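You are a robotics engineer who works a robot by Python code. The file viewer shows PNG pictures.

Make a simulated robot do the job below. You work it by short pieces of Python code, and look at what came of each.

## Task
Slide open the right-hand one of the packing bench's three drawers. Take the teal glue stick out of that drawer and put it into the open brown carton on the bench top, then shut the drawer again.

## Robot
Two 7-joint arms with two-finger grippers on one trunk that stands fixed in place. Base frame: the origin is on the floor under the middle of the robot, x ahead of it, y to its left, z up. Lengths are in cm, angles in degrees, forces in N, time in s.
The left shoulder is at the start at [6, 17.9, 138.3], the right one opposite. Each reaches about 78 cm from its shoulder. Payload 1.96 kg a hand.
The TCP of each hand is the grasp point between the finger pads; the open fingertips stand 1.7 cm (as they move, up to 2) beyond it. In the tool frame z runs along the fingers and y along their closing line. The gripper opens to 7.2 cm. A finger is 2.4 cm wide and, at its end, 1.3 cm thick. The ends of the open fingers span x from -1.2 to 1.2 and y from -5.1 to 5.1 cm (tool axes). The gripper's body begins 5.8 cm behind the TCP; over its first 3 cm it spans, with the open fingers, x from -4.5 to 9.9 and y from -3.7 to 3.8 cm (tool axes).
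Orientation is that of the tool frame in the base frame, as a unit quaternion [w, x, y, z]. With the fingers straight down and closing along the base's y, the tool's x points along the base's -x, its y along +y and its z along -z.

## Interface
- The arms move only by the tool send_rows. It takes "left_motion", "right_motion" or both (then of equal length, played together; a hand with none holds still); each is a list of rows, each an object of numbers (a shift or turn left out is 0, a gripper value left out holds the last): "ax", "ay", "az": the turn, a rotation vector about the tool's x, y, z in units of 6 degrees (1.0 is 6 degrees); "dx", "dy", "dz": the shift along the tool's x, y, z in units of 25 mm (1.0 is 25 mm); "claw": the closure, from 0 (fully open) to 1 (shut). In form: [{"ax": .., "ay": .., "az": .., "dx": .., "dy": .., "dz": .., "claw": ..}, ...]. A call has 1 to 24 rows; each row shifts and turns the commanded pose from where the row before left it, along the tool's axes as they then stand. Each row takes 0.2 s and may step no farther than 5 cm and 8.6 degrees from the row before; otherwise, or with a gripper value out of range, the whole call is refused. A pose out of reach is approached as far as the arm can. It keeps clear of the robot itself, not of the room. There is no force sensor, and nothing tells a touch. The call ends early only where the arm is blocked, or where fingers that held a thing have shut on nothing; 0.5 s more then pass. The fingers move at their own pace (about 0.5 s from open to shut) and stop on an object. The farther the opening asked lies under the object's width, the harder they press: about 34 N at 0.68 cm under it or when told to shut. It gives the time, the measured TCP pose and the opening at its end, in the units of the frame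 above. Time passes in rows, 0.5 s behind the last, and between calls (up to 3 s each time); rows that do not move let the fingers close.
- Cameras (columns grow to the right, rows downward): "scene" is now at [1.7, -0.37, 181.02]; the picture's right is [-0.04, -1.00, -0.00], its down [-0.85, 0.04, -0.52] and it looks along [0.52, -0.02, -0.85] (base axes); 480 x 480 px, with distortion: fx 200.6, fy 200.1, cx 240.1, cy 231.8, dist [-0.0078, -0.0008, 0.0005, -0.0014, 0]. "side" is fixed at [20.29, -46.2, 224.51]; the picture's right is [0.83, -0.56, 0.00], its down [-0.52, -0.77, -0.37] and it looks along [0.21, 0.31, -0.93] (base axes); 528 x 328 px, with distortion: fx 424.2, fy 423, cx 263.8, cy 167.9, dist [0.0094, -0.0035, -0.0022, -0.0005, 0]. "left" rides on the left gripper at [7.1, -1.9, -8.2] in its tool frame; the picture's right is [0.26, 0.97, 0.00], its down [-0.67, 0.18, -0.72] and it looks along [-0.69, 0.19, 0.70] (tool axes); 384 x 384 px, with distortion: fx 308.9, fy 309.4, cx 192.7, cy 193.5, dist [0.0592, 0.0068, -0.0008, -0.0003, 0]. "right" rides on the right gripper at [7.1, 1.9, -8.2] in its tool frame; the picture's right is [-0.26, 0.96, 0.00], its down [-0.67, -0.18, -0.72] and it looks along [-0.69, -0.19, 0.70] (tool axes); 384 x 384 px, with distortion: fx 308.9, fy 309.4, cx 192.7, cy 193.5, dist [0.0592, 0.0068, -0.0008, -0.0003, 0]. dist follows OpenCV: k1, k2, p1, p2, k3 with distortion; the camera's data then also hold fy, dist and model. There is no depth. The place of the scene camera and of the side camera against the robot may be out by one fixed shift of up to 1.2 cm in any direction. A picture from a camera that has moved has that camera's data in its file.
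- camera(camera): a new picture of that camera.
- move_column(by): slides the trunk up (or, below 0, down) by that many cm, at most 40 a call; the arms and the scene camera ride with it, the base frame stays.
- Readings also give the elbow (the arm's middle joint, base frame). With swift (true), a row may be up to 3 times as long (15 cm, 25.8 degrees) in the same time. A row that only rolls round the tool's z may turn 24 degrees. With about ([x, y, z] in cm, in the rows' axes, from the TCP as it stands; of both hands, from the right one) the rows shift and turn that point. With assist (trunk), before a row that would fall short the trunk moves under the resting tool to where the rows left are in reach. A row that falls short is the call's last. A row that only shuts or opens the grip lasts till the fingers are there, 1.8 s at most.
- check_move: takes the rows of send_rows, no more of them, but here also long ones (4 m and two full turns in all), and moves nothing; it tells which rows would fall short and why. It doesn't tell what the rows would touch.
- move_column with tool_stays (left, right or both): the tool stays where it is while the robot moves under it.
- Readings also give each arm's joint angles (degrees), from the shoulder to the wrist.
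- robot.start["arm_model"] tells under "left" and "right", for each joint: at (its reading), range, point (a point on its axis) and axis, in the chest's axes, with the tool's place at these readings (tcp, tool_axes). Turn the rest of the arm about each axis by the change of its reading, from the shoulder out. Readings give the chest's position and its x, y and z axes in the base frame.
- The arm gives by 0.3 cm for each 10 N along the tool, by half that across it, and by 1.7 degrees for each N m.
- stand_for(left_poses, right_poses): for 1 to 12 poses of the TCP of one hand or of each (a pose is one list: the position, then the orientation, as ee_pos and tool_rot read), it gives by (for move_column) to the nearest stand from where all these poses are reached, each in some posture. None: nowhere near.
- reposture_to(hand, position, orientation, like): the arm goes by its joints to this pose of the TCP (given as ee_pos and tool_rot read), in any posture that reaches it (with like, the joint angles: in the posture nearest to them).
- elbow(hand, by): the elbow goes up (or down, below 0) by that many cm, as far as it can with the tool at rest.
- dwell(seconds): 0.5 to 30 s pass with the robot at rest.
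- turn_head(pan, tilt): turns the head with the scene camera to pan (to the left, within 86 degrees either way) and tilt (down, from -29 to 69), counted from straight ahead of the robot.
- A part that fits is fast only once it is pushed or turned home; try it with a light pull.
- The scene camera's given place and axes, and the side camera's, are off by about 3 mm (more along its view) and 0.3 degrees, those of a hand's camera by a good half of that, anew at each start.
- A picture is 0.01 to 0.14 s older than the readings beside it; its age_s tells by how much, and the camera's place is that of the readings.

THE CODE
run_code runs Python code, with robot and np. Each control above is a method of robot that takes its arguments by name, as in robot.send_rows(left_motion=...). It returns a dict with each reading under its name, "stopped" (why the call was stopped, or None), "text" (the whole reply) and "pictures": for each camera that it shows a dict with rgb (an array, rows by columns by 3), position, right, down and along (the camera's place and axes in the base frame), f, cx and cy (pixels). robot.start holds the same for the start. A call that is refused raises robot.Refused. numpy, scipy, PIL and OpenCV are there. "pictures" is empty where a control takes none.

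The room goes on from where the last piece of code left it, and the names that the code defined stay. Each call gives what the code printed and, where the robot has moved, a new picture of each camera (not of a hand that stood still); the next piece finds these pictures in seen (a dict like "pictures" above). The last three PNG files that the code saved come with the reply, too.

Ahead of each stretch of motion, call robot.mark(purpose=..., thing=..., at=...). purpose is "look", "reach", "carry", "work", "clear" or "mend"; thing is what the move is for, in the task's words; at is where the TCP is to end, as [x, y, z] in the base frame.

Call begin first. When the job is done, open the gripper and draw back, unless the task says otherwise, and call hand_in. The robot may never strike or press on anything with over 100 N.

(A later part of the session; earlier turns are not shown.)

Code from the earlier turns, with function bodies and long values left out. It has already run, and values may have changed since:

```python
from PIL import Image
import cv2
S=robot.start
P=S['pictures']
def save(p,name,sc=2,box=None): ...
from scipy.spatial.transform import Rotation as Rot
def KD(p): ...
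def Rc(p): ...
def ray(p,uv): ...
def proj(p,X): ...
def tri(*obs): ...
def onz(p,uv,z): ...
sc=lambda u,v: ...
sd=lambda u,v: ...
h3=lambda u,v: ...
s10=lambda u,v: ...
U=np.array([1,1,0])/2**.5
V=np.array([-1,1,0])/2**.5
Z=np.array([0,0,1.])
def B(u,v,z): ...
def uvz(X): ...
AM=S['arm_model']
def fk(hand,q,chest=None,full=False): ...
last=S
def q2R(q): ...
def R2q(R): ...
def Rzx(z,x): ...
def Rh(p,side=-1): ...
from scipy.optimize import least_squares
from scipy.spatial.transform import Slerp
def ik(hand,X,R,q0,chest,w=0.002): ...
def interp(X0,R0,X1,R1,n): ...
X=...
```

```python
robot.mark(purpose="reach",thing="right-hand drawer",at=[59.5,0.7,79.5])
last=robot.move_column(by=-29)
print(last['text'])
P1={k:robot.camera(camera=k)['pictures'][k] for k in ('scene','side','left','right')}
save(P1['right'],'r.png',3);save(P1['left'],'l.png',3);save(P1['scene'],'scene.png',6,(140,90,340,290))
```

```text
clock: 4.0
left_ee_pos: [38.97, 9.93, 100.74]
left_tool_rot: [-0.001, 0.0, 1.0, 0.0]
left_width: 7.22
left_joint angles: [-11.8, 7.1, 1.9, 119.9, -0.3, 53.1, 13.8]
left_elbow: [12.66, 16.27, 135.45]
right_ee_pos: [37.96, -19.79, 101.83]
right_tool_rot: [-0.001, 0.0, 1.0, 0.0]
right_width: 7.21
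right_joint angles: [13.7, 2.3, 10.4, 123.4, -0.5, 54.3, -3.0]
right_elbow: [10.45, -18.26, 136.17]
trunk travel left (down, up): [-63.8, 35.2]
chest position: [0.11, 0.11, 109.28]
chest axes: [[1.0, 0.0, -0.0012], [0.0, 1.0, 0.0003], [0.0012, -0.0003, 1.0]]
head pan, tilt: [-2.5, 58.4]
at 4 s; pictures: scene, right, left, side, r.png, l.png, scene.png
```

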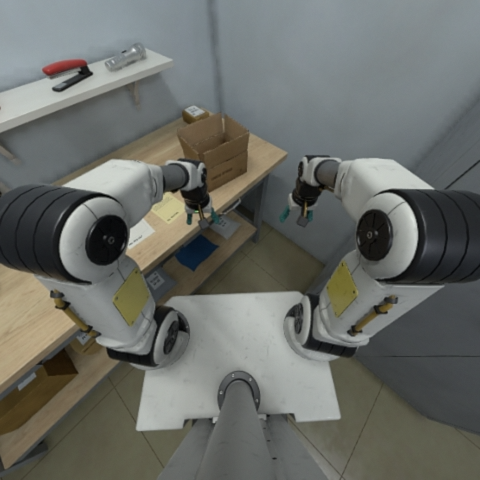

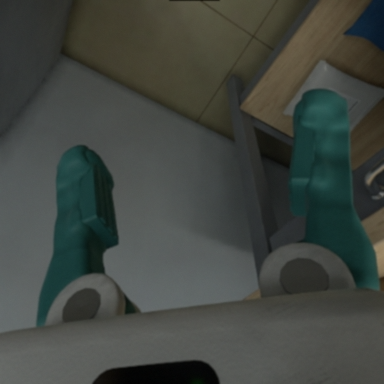

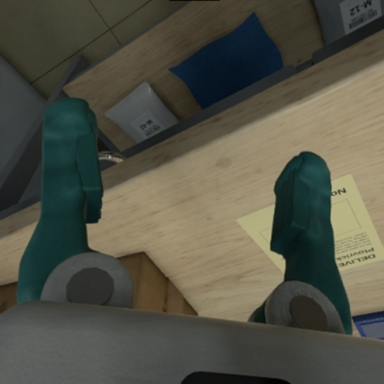

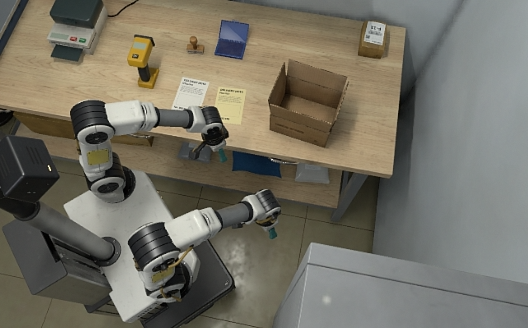

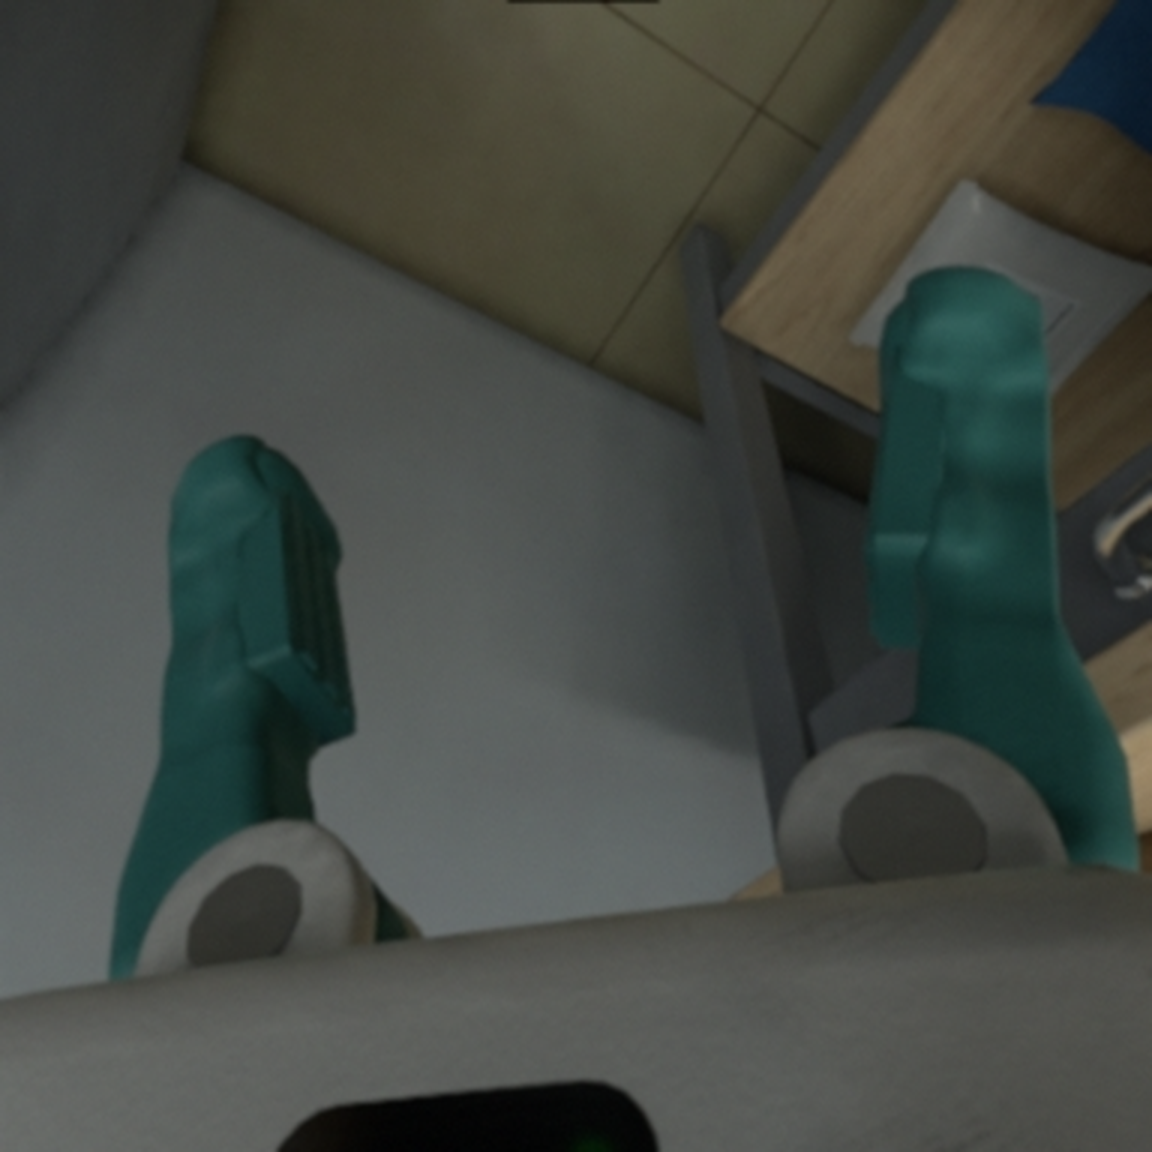

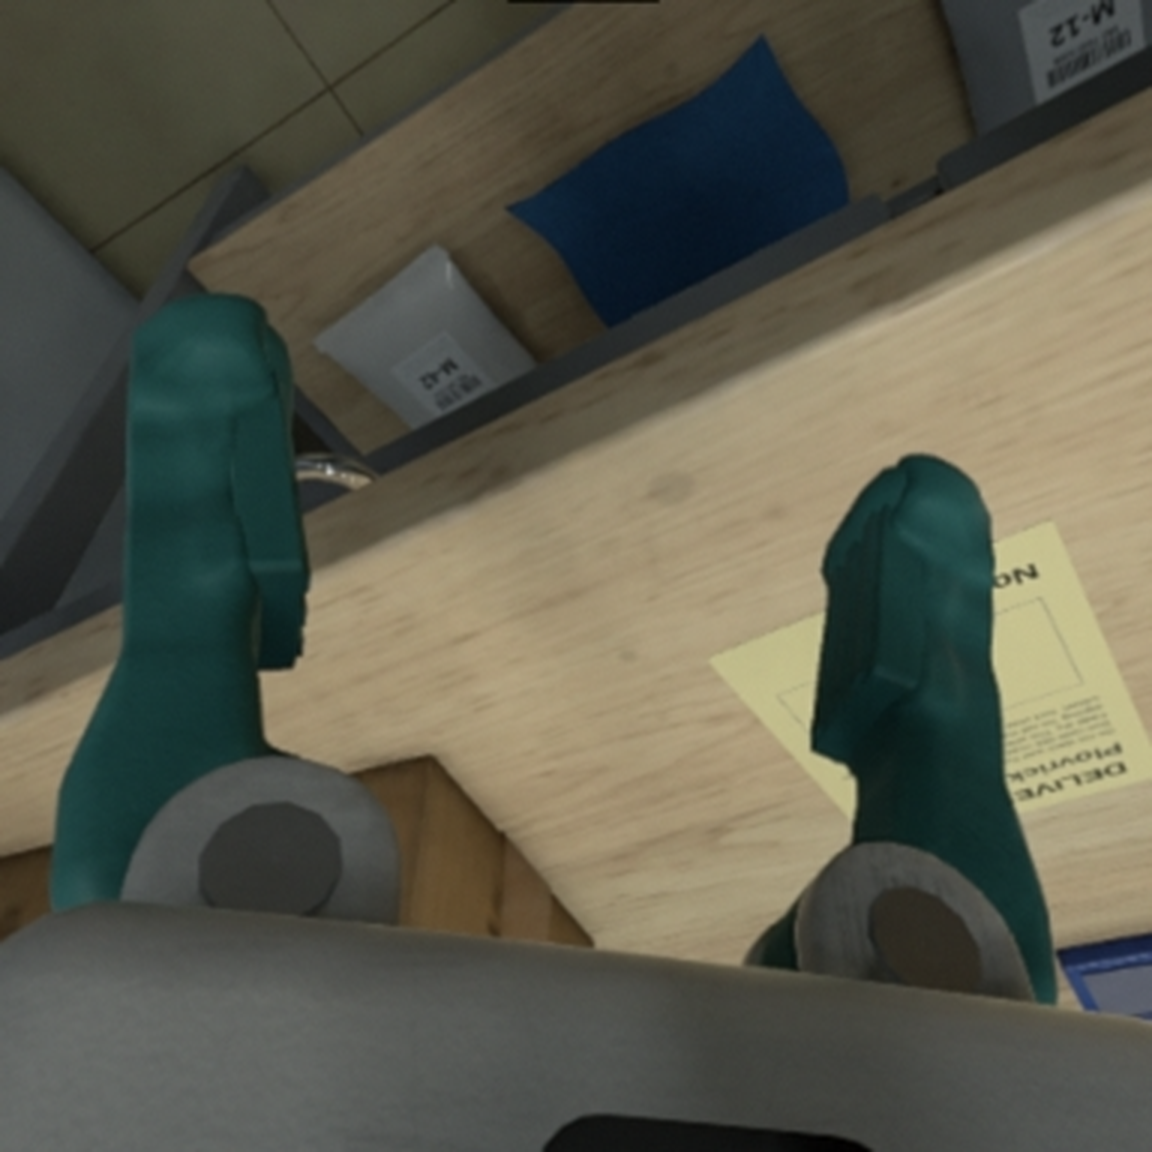

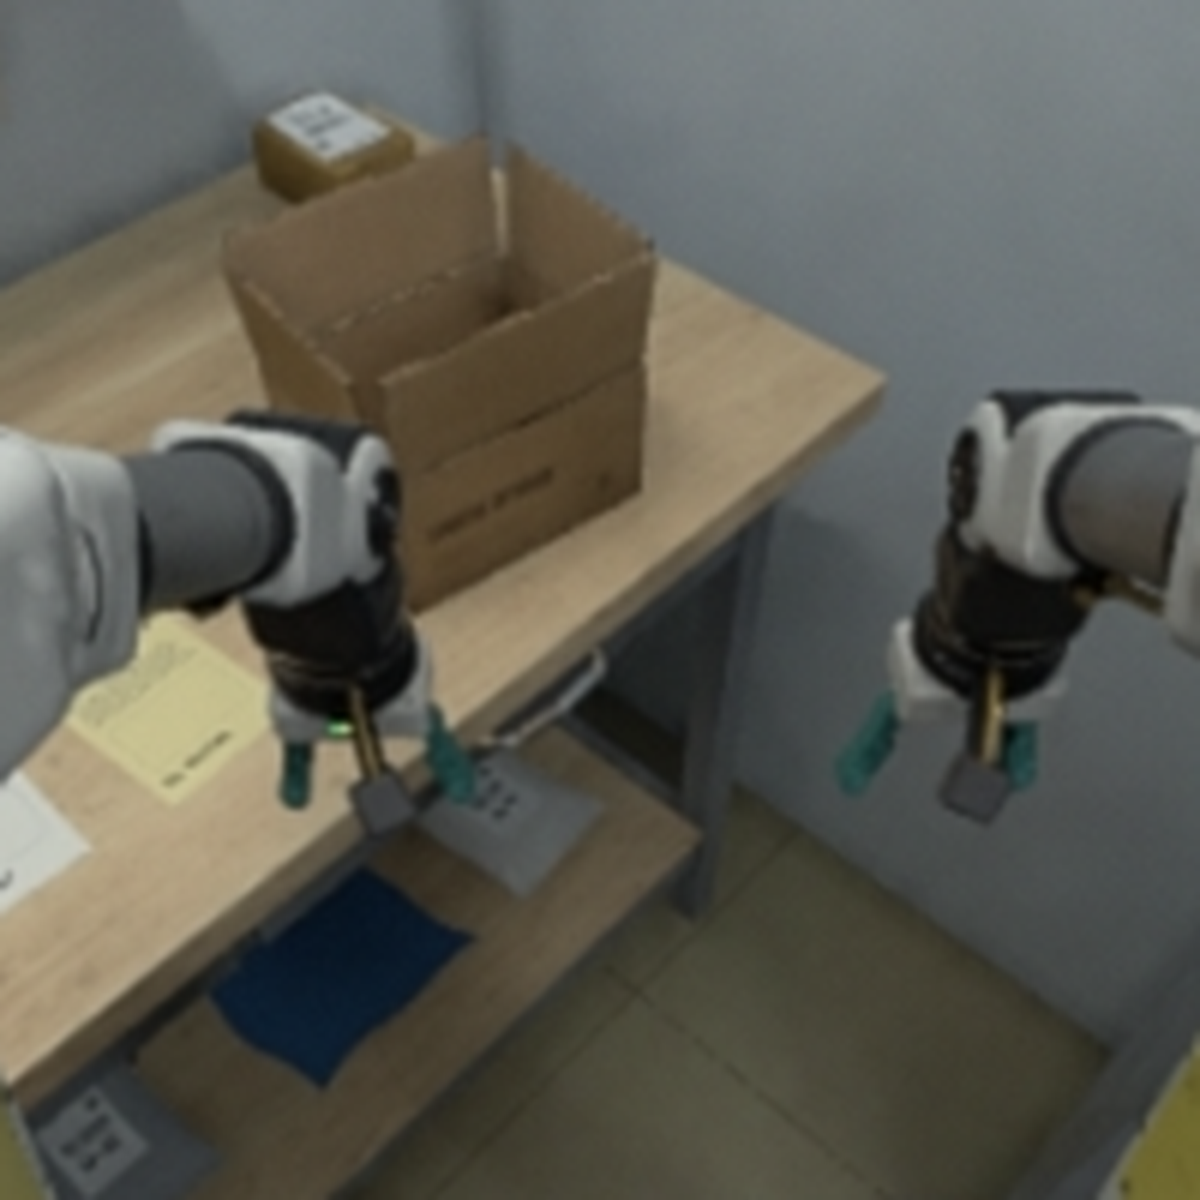

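```python
s6=lambda u,v:((u+.5)/6-.5+140,(v+.5)/6-.5+90)
def T(name,*obs):
    X,e=tri(*obs);print(name,X,uvz(X),e);return X
def onu(p,uv,u):
    o,d=ray(p,uv);return uvz(o+d*(u-o@U)/(d@U))
T('yellow',(P['left'],h3(843,119)),(P1['left'],h3(1053,521)))
T('yellow',(P['left'],h3(656,238)),(P1['left'],h3(709,659)))
T('knot',(P['left'],h3(627,94)),(P1['left'],h3(670,488)))
T('cFLb',(P['left'],h3(485,328)),(P1['left'],h3(434,755)))
T('corner',(P['right'],h3(643,624)),(P1['scene'],s6(886,378)),(P['side'],sd(1177,526)))
T('cFLt front',(P1['scene'],s6(384,381)),(P['side'],sd(810,311)),(P['left'],h3(440,560)))
T('cFLt left',(P1['scene'],s6(350,381)),(P['side'],sd(806,300)),(P['left'],h3(482,566)))
T('cFRt front',(P1['scene'],s6(655,254)),(P['side'],sd(996,373)),(P['left'],h3(53,666)))
T('cBLt left',(P1['scene'],s6(221,264)),(P['side'],sd(854,187)),(P['left'],h3(598,755)))
T('cBLt back',(P1['scene'],s6(226,238)),(P['side'],sd(866,178)),(P['left'],h3(590,778)))
T('cBRt back',(P1['scene'],s6(487,135)),(P['side'],sd(1042,231)))
T('cBRt right',(P1['scene'],s6(508,139)),(P['side'],sd(1047,243)))
T('cFRb',(P1['scene'],s6(640,490)),(P['side'],sd(975,440)))
for z in (87.5,88,88.5):
    print(z,uvz(onz(P1['left'],h3(310,575),z)),uvz(onz(P1['left'],h3(1150,180),z)),uvz(onz(P['left'],h3(678,0),z)),uvz(onz(P['right'],h3(1150,80),z)))
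print('lower edge',onu(P1['left'],h3(1150,90),41.6),onu(P1['left'],h3(378,477),41.6),onu(P['right'],h3(641,592),41.8),onu(P1['right'],h3(1150,625),41.8),onu(P1['right'],h3(1150,718),41.8))
T('handle foot R',(P1['right'],h3(1130,590)),(P1['scene'],s6(597,655)))
for u in (44.5,45,45.5,46):
    print(u,'front bottom',onu(P1['right'],h3(1060,513),u),onu(P1['right'],h3(810,715),u),onu(P1['left'],h3(878,195),u),onu(P1['right'],h3(1130,590),u))
def rows_from(poses,X0,R0,claws=None):
    rows=[];X=np.array(X0,float);R=R0
    for i,(Xn,Rn) in enumerate(poses):
        d=R.T@(Xn-X)/2.5; a=np.degrees(Rot.from_matrix(R.T@Rn).as_rotvec())/6
        r=dict(dx=float(d[0]),dy=float(d[1]),dz=float(d[2]),ax=float(a[0]),ay=float(a[1]),az=float(a[2]))
        if claws is not None and claws[i] is not None: r['claw']=float(claws[i])
        rows.append(r);X=Xn;R=Rn
    return rows
def cur(h): return np.array(last[h+'_ee_pos'],float),q2R(last[h+'_tool_rot'])
X0,R0=cur('right')
R1=Rh(20,-1);H=B(42.5,-41.6,79.5);X1=H-R1[:,2]*8
path=interp(X0,R0,X1,R1,12)+[(H,R1)]+interp(H,R1,H-U*32,R1,8)
r=robot.check_move(right_motion=rows_from(path,X0,R0));print(r['text'])
save(P1['side'],'side2.png',8,(220,120,380,250))
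```

```text
yellow [44.97 24.88 89.98] [ 49.39 -14.21  89.98] [0.02, 0.02]
yellow [52.82 18.   90.02] [ 50.08 -24.62  90.02] [0.02, 0.02]
knot [46.61 14.49 89.86] [ 43.2  -22.71  89.86] [0.04, 0.04]
cFLb [60.38 10.29 90.06] [ 49.97 -35.42  90.06] [0.05, 0.05]
corner [ 85.87 -27.46  88.75] [ 41.3  -80.14  88.75] [0.47, 0.38, 0.1]
cFLt front [ 60.     9.49 109.02] [ 49.14 -35.72 109.02] [0.39, 0.12, 0.45]
cFLt left [ 60.67  11.37 108.36] [ 50.94 -34.86 108.36] [0.17, 0.2, 0.36]
cFRt front [ 71.77  -6.83 108.88] [ 45.92 -55.58 108.88] [0.45, 0.21, 0.55]
cBLt left [ 72.95  20.23 108.37] [ 65.89 -37.28 108.37] [0.54, 0.17, 0.68]
cBLt back [ 74.35  20.02 109.11] [ 66.73 -38.42 109.11] [0.5, 0.14, 0.63]
cBRt back [ 86.31   3.94 108.34] [ 63.82 -58.24 108.34] [0.18, 0.18]
cBRt right [ 85.88   2.5  108.25] [ 62.49 -58.96 108.25] [0.16, 0.16]
cFRb [72.99 -6.11 88.79] [ 47.29 -55.93  88.79] [0.22, 0.22]
87.5 [ 42.52 -35.24  87.5 ] [ 42.43 -10.19  87.5 ] [ 41.61 -19.15  87.5 ] [ 42.39 -35.07  87.5 ]
88 [ 42.19 -34.8   88.  ] [ 42.1  -10.35  88.  ] [ 41.48 -19.12  88.  ] [ 42.07 -35.06  88.  ]
88.5 [ 41.85 -34.38  88.5 ] [ 41.77 -10.5   88.5 ] [ 41.34 -19.1   88.5 ] [ 41.74 -35.05  88.5 ]
lower edge [41.6  -9.34 85.41] [ 41.6  -32.11  85.34] [ 41.8  -80.93  84.95] [ 41.8  -47.31  85.72] [ 41.8  -48.95  89.06]
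handle foot R [63.3  -3.   82.42] [ 42.64 -46.88  82.42] [1.04, 1.04]
44.5 front bottom [ 44.5  -49.32  75.7 ] [ 44.5  -67.87  76.  ] [ 44.5  -14.88  78.32] [ 44.5  -48.34  81.7 ]
45 front bottom [ 45.   -49.53  75.21] [ 45.   -68.35  75.52] [ 45.   -14.82  77.38] [ 45.   -48.54  81.3 ]
45.5 front bottom [ 45.5  -49.74  74.72] [ 45.5  -68.82  75.04] [ 45.5  -14.75  76.44] [ 45.5  -48.73  80.89]
46 front bottom [ 46.   -49.95  74.24] [ 46.   -69.29  74.55] [ 46.   -14.69  75.5 ] [ 46.   -48.92  80.49]
every row is in reach
at 4 s; pictures: scene, side, side2.png
```

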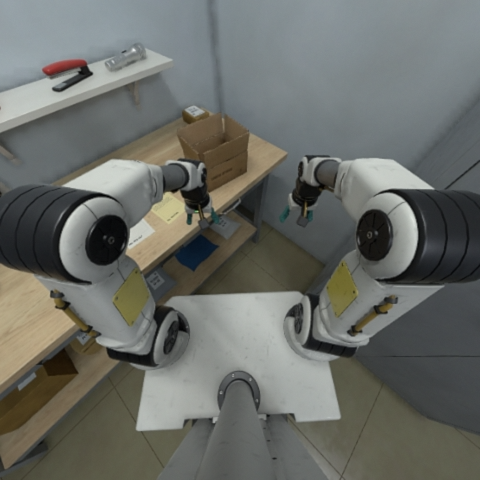

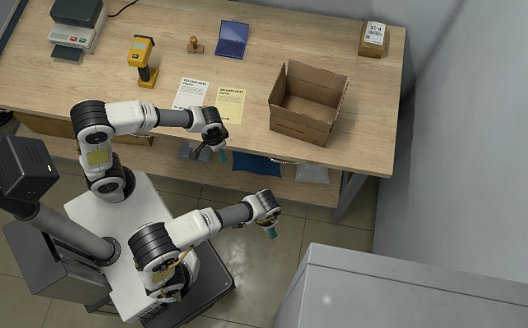

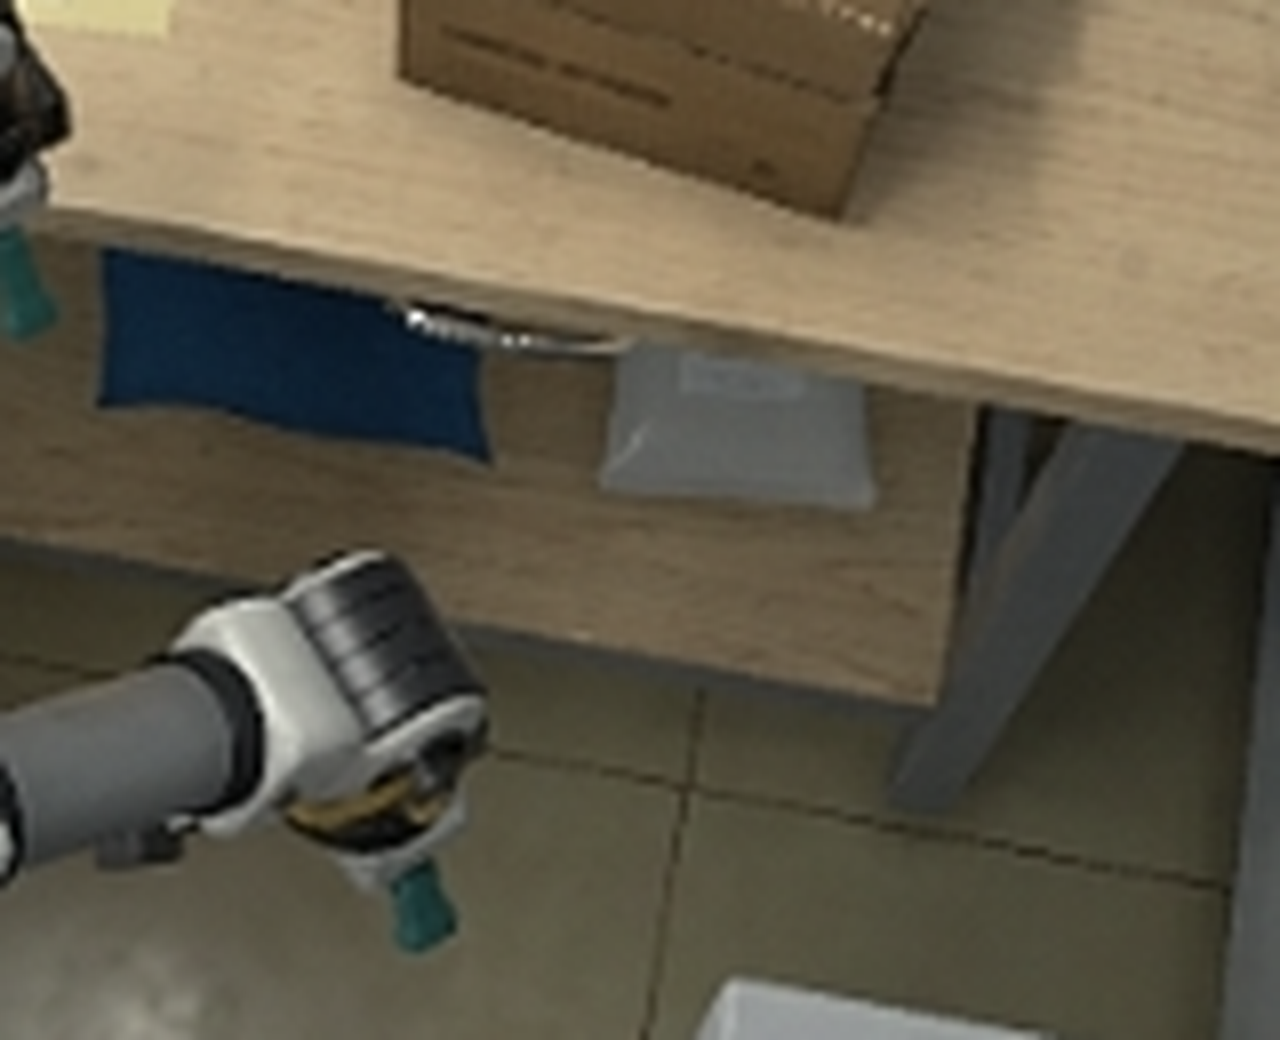

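```python
def ease(n,a=0.25):
    t=(np.arange(n)+.5)/n; w=np.minimum(1,np.minimum(t,1-t)/a*0.8+0.2); return np.cumsum(w)/w.sum()
def swingtwist(R0,R1):
    z0,z1=R0[:,2],R1[:,2];ax=np.cross(z0,z1);s=np.linalg.norm(ax)
    rv=ax/s*np.arctan2(s,z0@z1) if s>1e-9 else np.zeros(3)
    tw=Rot.from_matrix((Rot.from_rotvec(rv).as_matrix()@R0).T@R1).as_rotvec()
    return lambda t:Rot.from_rotvec(rv*t).as_matrix()@R0@Rot.from_rotvec(tw*t).as_matrix()
def seg(X0,R0,X1,R1,n,a=0.25):
    f=swingtwist(R0,R1);return [(X0+(X1-X0)*t,f(t)) for t in ease(n,a)]
def maxstep(rows): return max(np.linalg.norm([r['dx'],r['dy'],r['dz']])*2.5 for r in rows),max(np.linalg.norm([r['ax'],r['ay'],r['az']])*6 for r in rows)
def status(hs=('right',)):
    print('stopped',last['stopped'],'clock',last['clock'],'chest',last['chest position'])
    for h in hs:
        X,R=cur(h);print(h,X,'uvz',uvz(X),'z',uvz(R[:,2]),'x',uvz(R[:,0]),'w',last[h+'_width'],last[h+'_joint angles'],'elbow',uvz(last[h+'_elbow']))
X0,R0=cur('right')
R1=Rh(20,-1);H=B(41.6,-41.2,81);X1=H-R1[:,2]*8
path=seg(X0,R0,X1,R1,21,0.2)
rows=rows_from(path,X0,R0,[None]*8+[0.1,0.2,0.3,0.4,0.5]+[None]*8);print(maxstep(rows))
c=robot.check_move(right_motion=rows);print(c['text'])
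if 'every row' in c['text']:
    robot.mark(purpose="reach",thing="right-hand drawer",at=[float(x) for x in H])
    last=robot.send_rows(right_motion=rows);status()
    P2={k:robot.camera(camera=k)['pictures'][k] for k in ('scene','side','left','right')}
    save(P2['right'],'r.png',3)
```

```text
(np.float64(1.5809565600257676), np.float64(8.620583082082147))
every row is in reach
stopped None clock 8.7 chest [0.32, -0.1, 109.31]
right [53.12 -5.13 83.68] uvz [ 33.93 -41.19  83.68] z [ 0.94 -0.   -0.34] x [-0. -1. -0.] w 3.6 [58.0, 95.4, 59.4, 109.6, -44.6, -13.1, -147.2] elbow [-11.65 -43.6  105.19]
at 9 s; pictures: scene, right, side, r.png
```

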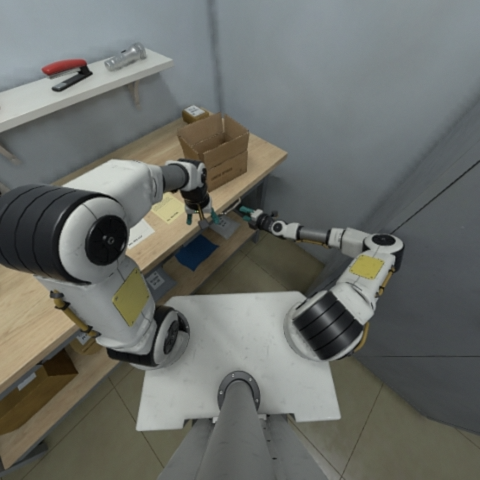

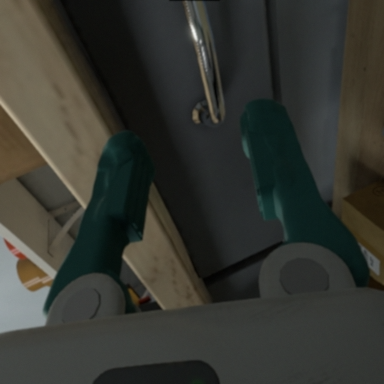

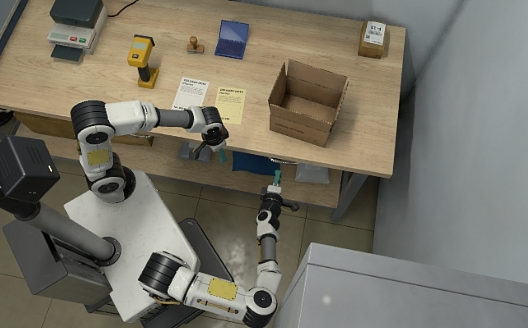

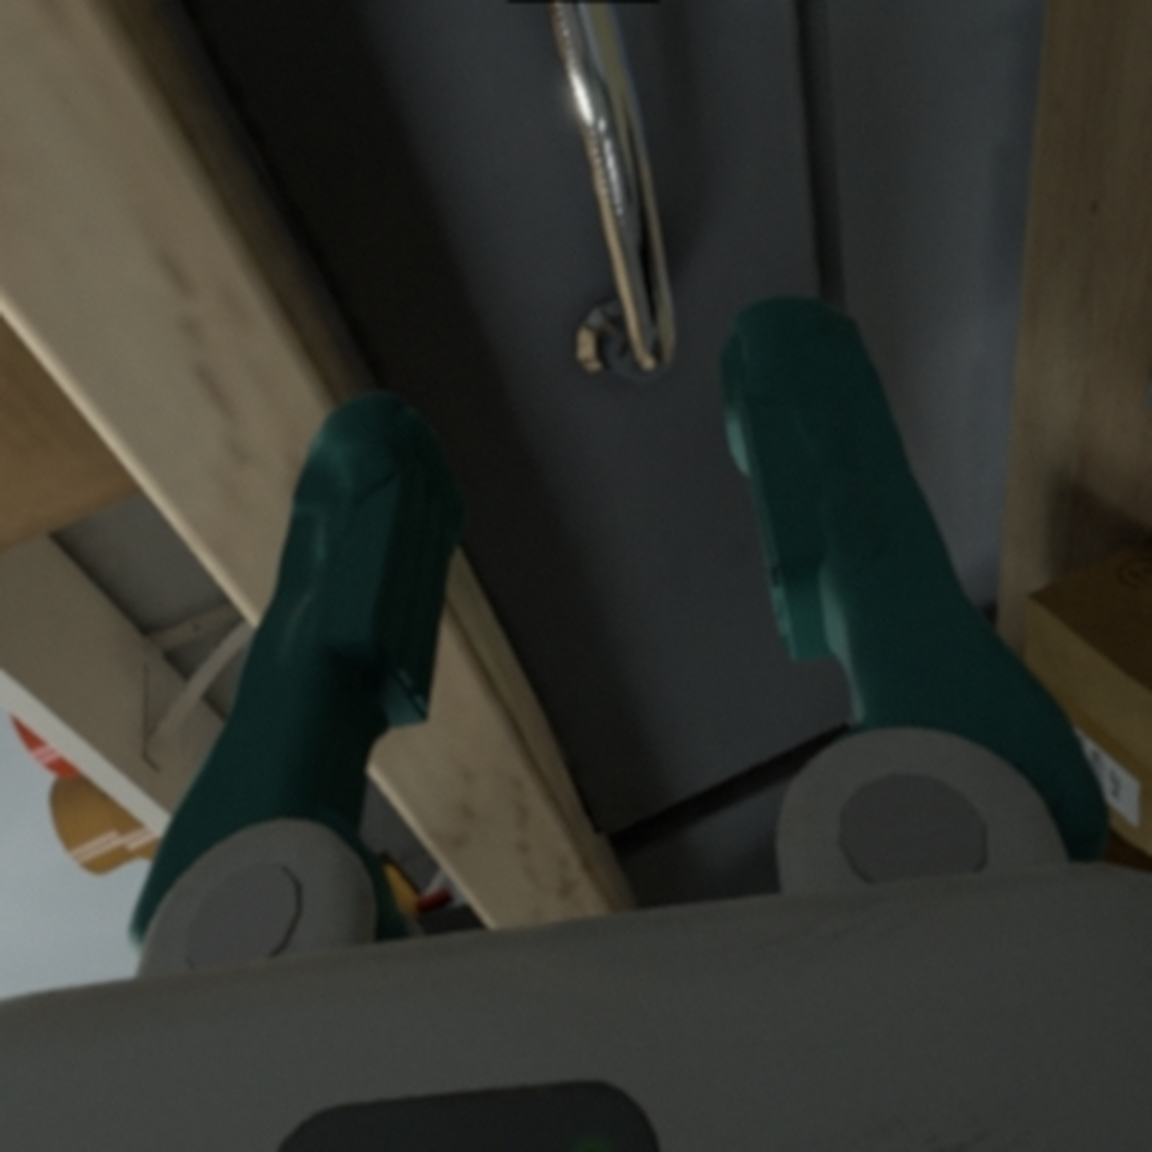

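```python
def overlay(p,name,sc,box,polys,gamma=1.0):
    rgb=(255*(np.asarray(p['rgb'])/255.)**gamma).astype(np.uint8)
    im=Image.fromarray(rgb); box=box or (0,0,im.width,im.height)
    im=np.array(im.crop(box).resize((int((box[2]-box[0])*sc),int((box[3]-box[1])*sc)),Image.LANCZOS))
    for pl in polys:
        uv=(proj(p,pl)+.5-np.array(box[:2]))*sc-.5
        if len(uv)==1: cv2.circle(im,tuple(int(x) for x in uv[0]),3,(255,0,0),-1)
        else: cv2.polylines(im,[uv.round().astype(np.int32)],False,(255,0,0),1)
    Image.fromarray(im).save(name)
def onv(p,uv,v):
    o,d=ray(p,uv);return uvz(o+d*(v-o@V)/(d@V))
# handle centre line: intersect rays with planes v=const in two hand views
r8=lambda u,v:((u+.5)/8-.5+264,(v+.5)/8-.5)
for z in (80,80.5,81,81.5):
    print(z,[uvz(onz(P['right'],r8(*uv),z))[:2] for uv in [(378,660),(400,575),(520,405),(610,320),(700,235),(815,188)]])
for u in (41,41.5,42,42.5):
    print(u,[onu(P2['right'],h3(*uv),u)[1:] for uv in [(585,5),(606,100),(628,200),(645,290)]])
for u in (44.5,45,45.5):
    print(u,'foot',onu(P2['right'],h3(610,338),u),'bottom',onu(P2['right'],h3(806,150),u),'left top',onu(P2['right'],h3(597,833),u))
for u in (40.5,41): print(u,'top edge',onu(P2['right'],h3(0,305),u),onu(P2['right'],h3(250,615),u),'low edge',onu(P2['right'],h3(98,0),u),onu(P2['right'],h3(333,400),u))
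cab=[[B(-8.1,-50,z) for z in np.linspace(0,180,10)],[B(u,-50,105) for u in np.linspace(-8,-40,5)]]
overlay(P2['side'],'side2.png',7,(190,160,350,328),cab)
overlay(P2['scene'],'scene.png',5,(240,160,480,420),[[B(-8.1,-50,z) for z in np.linspace(0,130,10)],[B(u,-50,105) for u in np.linspace(-8,-40,5)]],0.7)
```

```text
80 [array([ 43.84, -48.07]), array([ 42.74, -46.29]), array([ 42.19, -42.2 ]), array([ 42.52, -40.  ]), array([ 42.82, -37.93]), array([ 44.19, -36.18])]
80.5 [array([ 43.54, -47.96]), array([ 42.45, -46.19]), array([ 41.9 , -42.13]), array([ 42.23, -39.95]), array([ 42.53, -37.89]), array([ 43.89, -36.17])]
81 [array([ 43.25, -47.84]), array([ 42.16, -46.08]), array([ 41.63, -42.07]), array([ 41.95, -39.91]), array([ 42.25, -37.87]), array([ 43.59, -36.15])]
81.5 [array([ 42.96, -47.72]), array([ 41.87, -45.99]), array([ 41.35, -42.  ]), array([ 41.67, -39.86]), array([ 41.97, -37.84]), array([ 43.3 , -36.14])]
41 [array([-44.43,  80.19]), array([-43.11,  80.2 ]), array([-41.49,  80.22]), array([-39.8 ,  80.29])]
41.5 [array([-44.31,  80.04]), array([-42.94,  80.06]), array([-41.26,  80.08]), array([-39.52,  80.15])]
42 [array([-44.18,  79.9 ]), array([-42.77,  79.91]), array([-41.04,  79.93]), array([-39.25,  80.01])]
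42.5 [array([-44.05,  79.75]), array([-42.6 ,  79.77]), array([-40.82,  79.79]), array([-38.97,  79.87])]
44.5 foot [ 44.5  -37.1   80.38] bottom [ 44.5  -39.31  75.09] left top [ 44.5  -18.46  85.91]
45 foot [ 45.   -36.8   80.27] bottom [ 45.   -39.07  74.84] left top [ 45.   -17.67  85.94]
45.5 foot [ 45.5  -36.5   80.16] bottom [ 45.5  -38.83  74.58] left top [ 45.5  -16.88  85.98]
40.5 top edge [ 40.5  -43.89  89.73] [ 40.5  -37.09  89.72] low edge [ 40.5  -46.62  86.38] [ 40.5  -40.56  86.28]
41 top edge [ 41.   -43.73  89.9 ] [ 41.   -36.71  89.89] low edge [ 41.   -46.56  86.44] [ 41.   -40.3   86.33]
at 9 s; pictures: side2.png, scene.png
```

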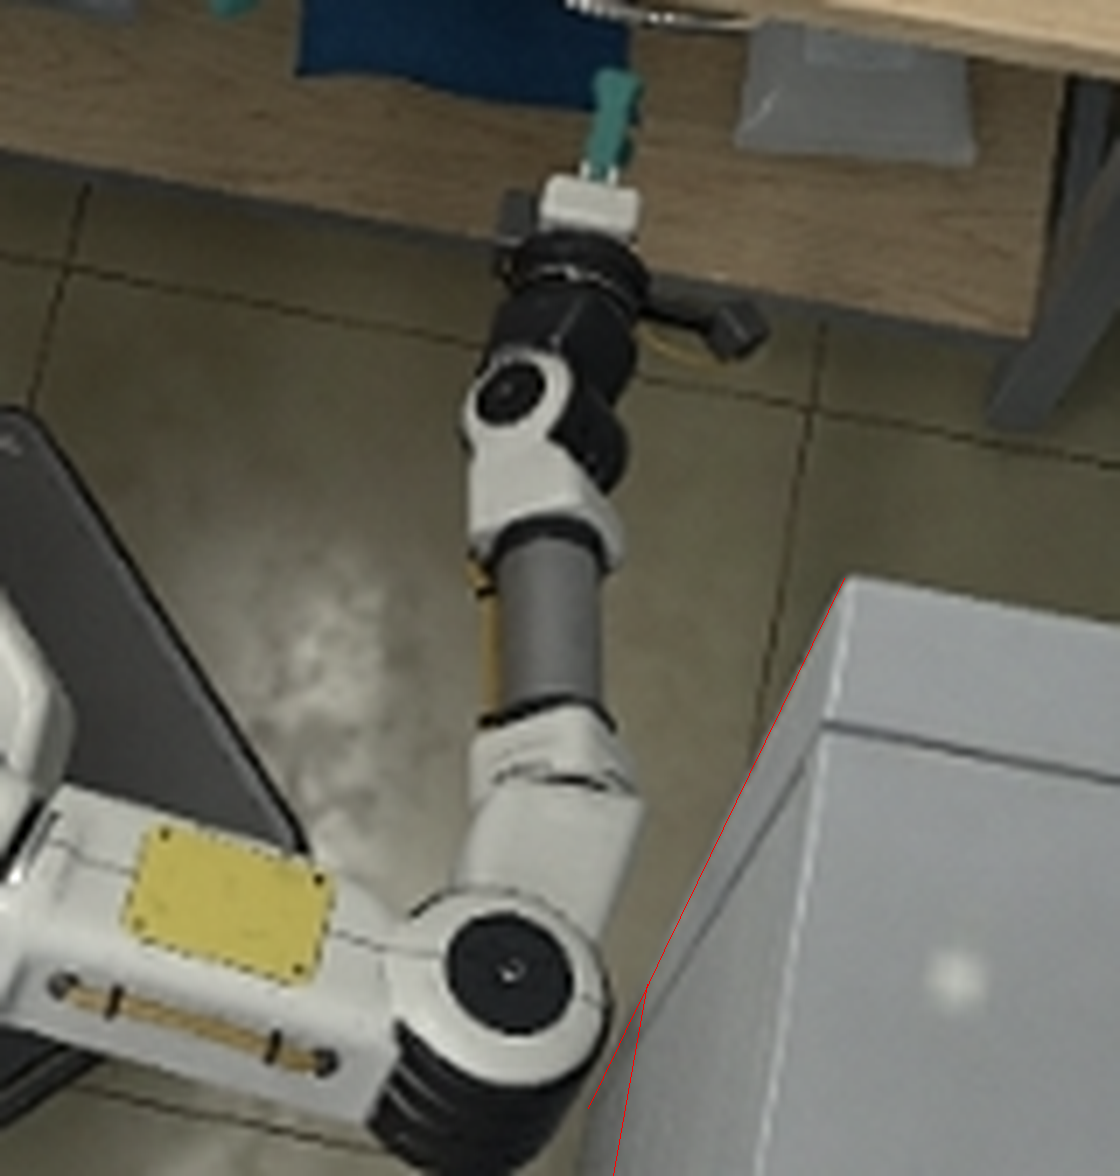

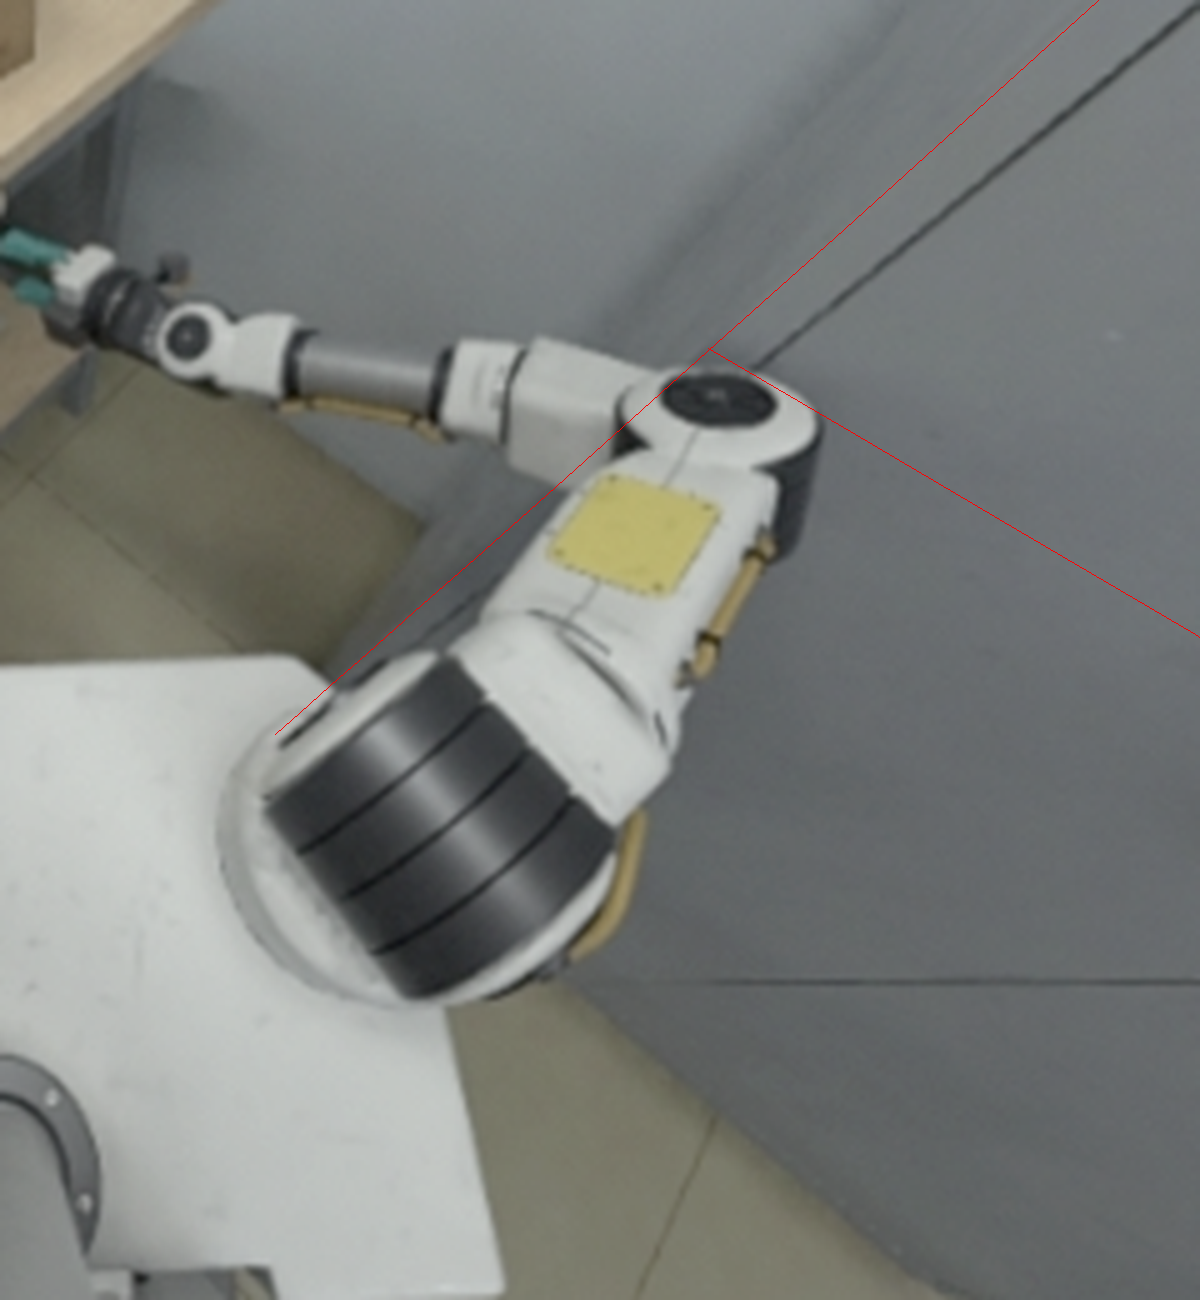

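```python
a7=lambda u,v:((u+.5)/7-.5+190,(v+.5)/7-.5+160)
a5=lambda u,v:((u+.5)/5-.5+240,(v+.5)/5-.5+160)
def vert(*obs):
    A=[];b=[]
    for p,uv in obs:
        o,d=ray(p,uv);n=np.array([-d[1],d[0]]);n/=np.linalg.norm(n);A.append(n);b.append(n@o[:2])
    x=np.linalg.lstsq(np.array(A),np.array(b),rcond=None)[0];return x,uvz(np.r_[x,0]),np.array(A)@x-b
print('seam',vert((P2['side'],a7(800,768)),(P2['side'],a7(680,950)),(P2['scene'],a5(1199,5)),(P2['scene'],a5(770,360))))
print('corner',vert((P2['side'],a7(846,578)),(P2['side'],a7(660,955)),(P2['scene'],a5(1040,0)),(P2['scene'],a5(690,330))))
# elbow cap
x,T_,pts,axs=fk('right',last['right_joint angles'],full=True)
print(uvz(pts[3]),uvz(axs[3]))
T('cap',(P2['side'],a7(511,970)),(P2['scene'],a5(716,394)))
print(uvz(onz(P2['side'],a7(610,1010),108.5)),uvz(onz(P2['side'],a7(511,970),110)))
```

```text
seam (array([ 27.88, -42.63]), array([-10.43, -49.86,   0.  ]), array([ 0.16, -0.15, -0.07,  0.07]))
corner (array([ 30.81, -40.41]), array([ -6.79, -50.36,   0.  ]), array([ 0.05, -0.05,  0.03, -0.03]))
[-11.43 -43.71 105.09] [ 0.48 -0.19  0.86]
cap [ 25.41 -37.9  107.71] [ -8.83 -44.77 107.71] [0.11, 0.11]
[ -9.49 -48.72 108.5 ] [ -8.92 -44.84 110.  ]
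at 9 s; pictures: none, as the robot has not moved
```

```python
def ik_el(hand,X,R,q0,chest,ez):
    rg=np.array(AM[hand]['range'],float);lo=rg[:,0]+2;hi=rg[:,1]-1
    def f(q):
        x,T_,pts,_=fk(hand,q,chest,True)
        return np.r_[x-X,Rot.from_matrix(T_@R.T).as_rotvec()*30,0.3*(pts[3][2]-ez)]
    r=least_squares(f,np.clip(q0,lo+.01,hi-.01),bounds=(lo,hi),max_nfev=80);return r.x,np.linalg.norm(r.fun)
def elb(q,ch):
    _,_,pts,axs=fk('right',q,ch,True);a=abs(axs[3]@V)
    return uvz(pts[3]),round(pts[3]@V-a*4.8-4.2*np.sqrt(1-a*a),1)
X0,R0=cur('right');ch=np.array(last['chest position'])
H=B(42.0,-42.0,80.0)
for dzs in ([0,-3,-6,-9,-12],[4,8,12,16]):
    q=np.array(last['right_joint angles'])
    for d in dzs:
        q,e=ik_el('right',X0,R0,q,ch,105.1+d);print(d,q.round(0),round(e,2),elb(q,ch))
        qq=q
        for i,(X,R) in enumerate(interp(X0,R0,H,R1,4)+interp(H,R1,H-U*28,R1,14)):
            qq,e=ik('right',X,R,qq,ch,0.01)
            if i in(3,8,12,17): print('      ',i,qq.round(0),round(e,2),elb(qq,ch))
```

```text
0 [  58.   95.   59.  109.  -45.  -13. -147.] 0.0 (array([-11.31, -43.72, 105.1 ]), np.float64(-48.8))
       3 [  42.  107.   65.   87.  -48.   -8. -146.] 0.01 (array([ -3.96, -42.28, 100.26]), np.float64(-47.5))
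       8 [  64.  106.   59.  106.  -55.   -7. -149.] 0.0 (array([-13.96, -42.03, 100.26]), np.float64(-47.8))
       12 [  87.  110.   56.  116.  -61.    4. -155.] 0.01 (array([-22.52, -37.35,  98.17]), np.float64(-43.6))
       17 [ 115.  114.   52.  123.  -59.   24. -170.] 0.01 (array([-29.81, -27.58,  96.44]), np.float64(-33.9))
-3 [  61.  101.   62.  109.  -27.  -10. -170.] 0.14 (array([-12.6 , -43.  , 102.52]), np.float64(-48.4))
       3 [  44.  111.   69.   87.  -29.   -6. -170.] 0.0 (array([ -4.66, -41.8 ,  98.74]), np.float64(-47.3))
       8 [  66.  109.   61.  106.  -36.   -5. -170.] 0.0 (array([-14.53, -41.41,  99.03]), np.float64(-47.3))
       12 [  86.  109.   56.  116.  -45.    3. -170.] 0.0 (array([-22.35, -37.75,  98.71]), np.float64(-43.9))
       17 [ 115.  114.   52.  123.  -59.   23. -170.] 0.01 (array([-29.81, -27.59,  96.45]), np.float64(-33.9))
-6 [  62.  103.   63.  109.  -29.   -9. -170.] 0.94 (array([-12.8 , -42.78, 101.86]), np.float64(-48.3))
       3 [  44.  110.   69.   87.  -29.   -6. -170.] 0.0 (array([ -4.65, -41.8 ,  98.76]), np.float64(-47.3))
       8 [  66.  109.   61.  106.  -36.   -5. -170.] 0.0 (array([-14.53, -41.41,  99.03]), np.float64(-47.3))
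       12 [  86.  109.   56.  116.  -45.    3. -170.] 0.0 (array([-22.35, -37.75,  98.71]), np.float64(-43.9))
       17 [ 115.  114.   52.  123.  -59.   23. -170.] 0.01 (array([-29.81, -27.59,  96.45]), np.float64(-33.9))
-9 [  62.  104.   63.  108.  -30.   -8. -170.] 1.73 (array([-13.  , -42.54, 101.18]), np.float64(-48.1))
       3 [  44.  110.   69.   87.  -29.   -6. -169.] 0.0 (array([ -4.64, -41.81,  98.78]), np.float64(-47.3))
       8 [  66.  109.   61.  106.  -36.   -5. -170.] 0.0 (array([-14.53, -41.41,  99.03]), np.float64(-47.3))
       12 [  86.  109.   56.  116.  -45.    3. -170.] 0.0 (array([-22.35, -37.75,  98.71]), np.float64(-43.9))
       17 [ 115.  114.   52.  123.  -59.   23. -170.] 0.01 (array([-29.81, -27.59,  96.45]), np.float64(-33.9))
-12 [  63.  106.   63.  108.  -32.   -7. -170.] 2.52 (array([-13.19, -42.27, 100.5 ]), np.float64(-48.0))
       3 [  44.  110.   69.   87.  -30.   -6. -169.] 0.0 (array([ -4.64, -41.82,  98.8 ]), np.float64(-47.3))
       8 [  66.  109.   61.  106.  -36.   -5. -170.] 0.0 (array([-14.53, -41.41,  99.03]), np.float64(-47.3))
       12 [  86.  109.   56.  116.  -45.    3. -170.] 0.0 (array([-22.35, -37.75,  98.71]), np.float64(-43.9))
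       17 [ 115.  114.   52.  123.  -59.   23. -170.] 0.01 (array([-29.81, -27.59,  96.45]), np.float64(-33.9))
4 [  52.   86.   53.  109.  -57.  -21. -126.] 0.0 (array([ -8.66, -44.22, 109.1 ]), np.float64(-48.5))
       3 [  37.   98.   57.   87.  -62.  -15. -121.] 0.01 (array([ -1.91, -42.87, 103.83]), np.float64(-47.3))
       8 [  56.   94.   51.  106.  -70.  -19. -121.] 0.0 (array([-10.69, -43.84, 105.47]), np.float64(-48.8))
       12 [  69.   89.   45.  116.  -87.  -22. -110.] 0.01 (array([-16.99, -42.74, 107.58]), np.float64(-48.1))
       17 [  77.   77.   33.  123. -105.  -34.  -97.] 0.0 (array([-21.14, -40.79, 112.6 ]), np.float64(-46.4))
8 [  43.   77.   44.  109.  -60.  -30. -112.] 0.0 (array([ -5.09, -43.77, 113.1 ]), np.float64(-48.8))
       3 [  30.   88.   46.   87.  -63.  -25. -107.] 0.01 (array([  1.16, -42.47, 107.76]), np.float64(-47.5))
       8 [  45.   82.   41.  106.  -68.  -32. -109.] 0.0 (array([ -5.95, -44.1 , 110.43]), np.float64(-48.7))
       12 [  55.   77.   35.  116.  -78.  -37. -106.] 0.0 (array([-11.26, -43.88, 112.48]), np.float64(-48.2))
       17 [  65.   71.   24.  123.  -94.  -46. -100.] 0.0 (array([-16.24, -42.36, 115.3 ]), np.float64(-47.4))
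12 [  30.   67.   31.  109.  -58.  -42. -100.] 0.0 (array([  0.06, -41.71, 117.1 ]), np.float64(-47.5))
       3 [ 19.  80.  32.  87. -59. -35. -95.] 0.0 (array([  5.13, -40.58, 111.35]), np.float64(-46.5))
       8 [  31.   73.   27.  106.  -63.  -45. -100.] 0.0 (array([ -0.31, -42.54, 114.3 ]), np.float64(-48.1))
       12 [  40.   69.   22.  116.  -71.  -52. -101.] 0.0 (array([ -4.56, -43.14, 115.96]), np.float64(-48.3))
       17 [ 49.  66.  12. 123. -84. -60. -99.] 0.0 (array([ -9.41, -42.99, 117.38]), np.float64(-47.3))
16 [ -1.  59.   0. 110. -48. -62. -81.] 0.28 (array([  9.49, -34.48, 120.22]), np.float64(-40.9))
       3 [ -5.  72.   3.  87. -46. -53. -76.] 0.0 (array([ 12.34, -33.97, 114.42]), np.float64(-40.3))
       8 [  1.  67.  -2. 106. -49. -66. -83.] 0.0 (array([  9.68, -35.94, 116.98]), np.float64(-42.3))
       12 [  7.  65.  -7. 116. -56. -76. -87.] 0.0 (array([  7.37, -37.65, 117.6 ]), np.float64(-43.8))
       17 [ 15.  67. -16. 123. -67. -87. -92.] 0.0 (array([  4.07, -40.04, 116.89]), np.float64(-45.8))
at 9 s; pictures: none, as the robot has not moved
```

```python
Rg=Rot.from_euler('z',-12,degrees=True).as_matrix()@Rh(18,-1)
H=B(42.3,-42.0,79.95)
X0,R0=cur('right')
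f=swingtwist(R0,Rg)
path=[]
for t in ease(8,0.35):
    s=min(1,t/0.8)
    d=H-X0; along=(d@R0[:,2])*R0[:,2]
    path.append((X0+along*t+(d-along)*s,f(t)))
c=robot.check_move(right_motion=rows_from(path+interp(H,Rg,H-U*30,Rg,12),X0,R0));print(c['text'])
rows=rows_from(path,X0,R0);print(maxstep(rows))
print('closing line',uvz(Rg[:,1]))
if 'every row' in c['text']:
    robot.mark(purpose="reach",thing="right-hand drawer",at=[float(x) for x in H])
    last=robot.send_rows(right_motion=rows+[dict(claw=1.0)]);status()
    P3={k:robot.camera(camera=k)['pictures'][k] for k in ('scene','side','left','right')}
    overlay(P3['right'],'r.png',3,None,[],0.7)
```

```text
every row is in reach
(np.float64(1.5988072960346569), np.float64(2.07503385897345))
closing line [-0.3   0.06 -0.95]
stopped None clock 12.3 chest [0.36, 0.05, 109.21]
right [59.66  0.28 79.9 ] uvz [ 42.38 -41.99  79.9 ] z [ 0.93 -0.2  -0.3 ] x [-0.21 -0.98  0.01] w 0.24 [36.7, 101.1, 58.7, 91.2, -33.5, -28.7, -148.9] elbow [ -1.85 -42.41 102.08]
at 12 s; pictures: scene, right, side, r.png
```

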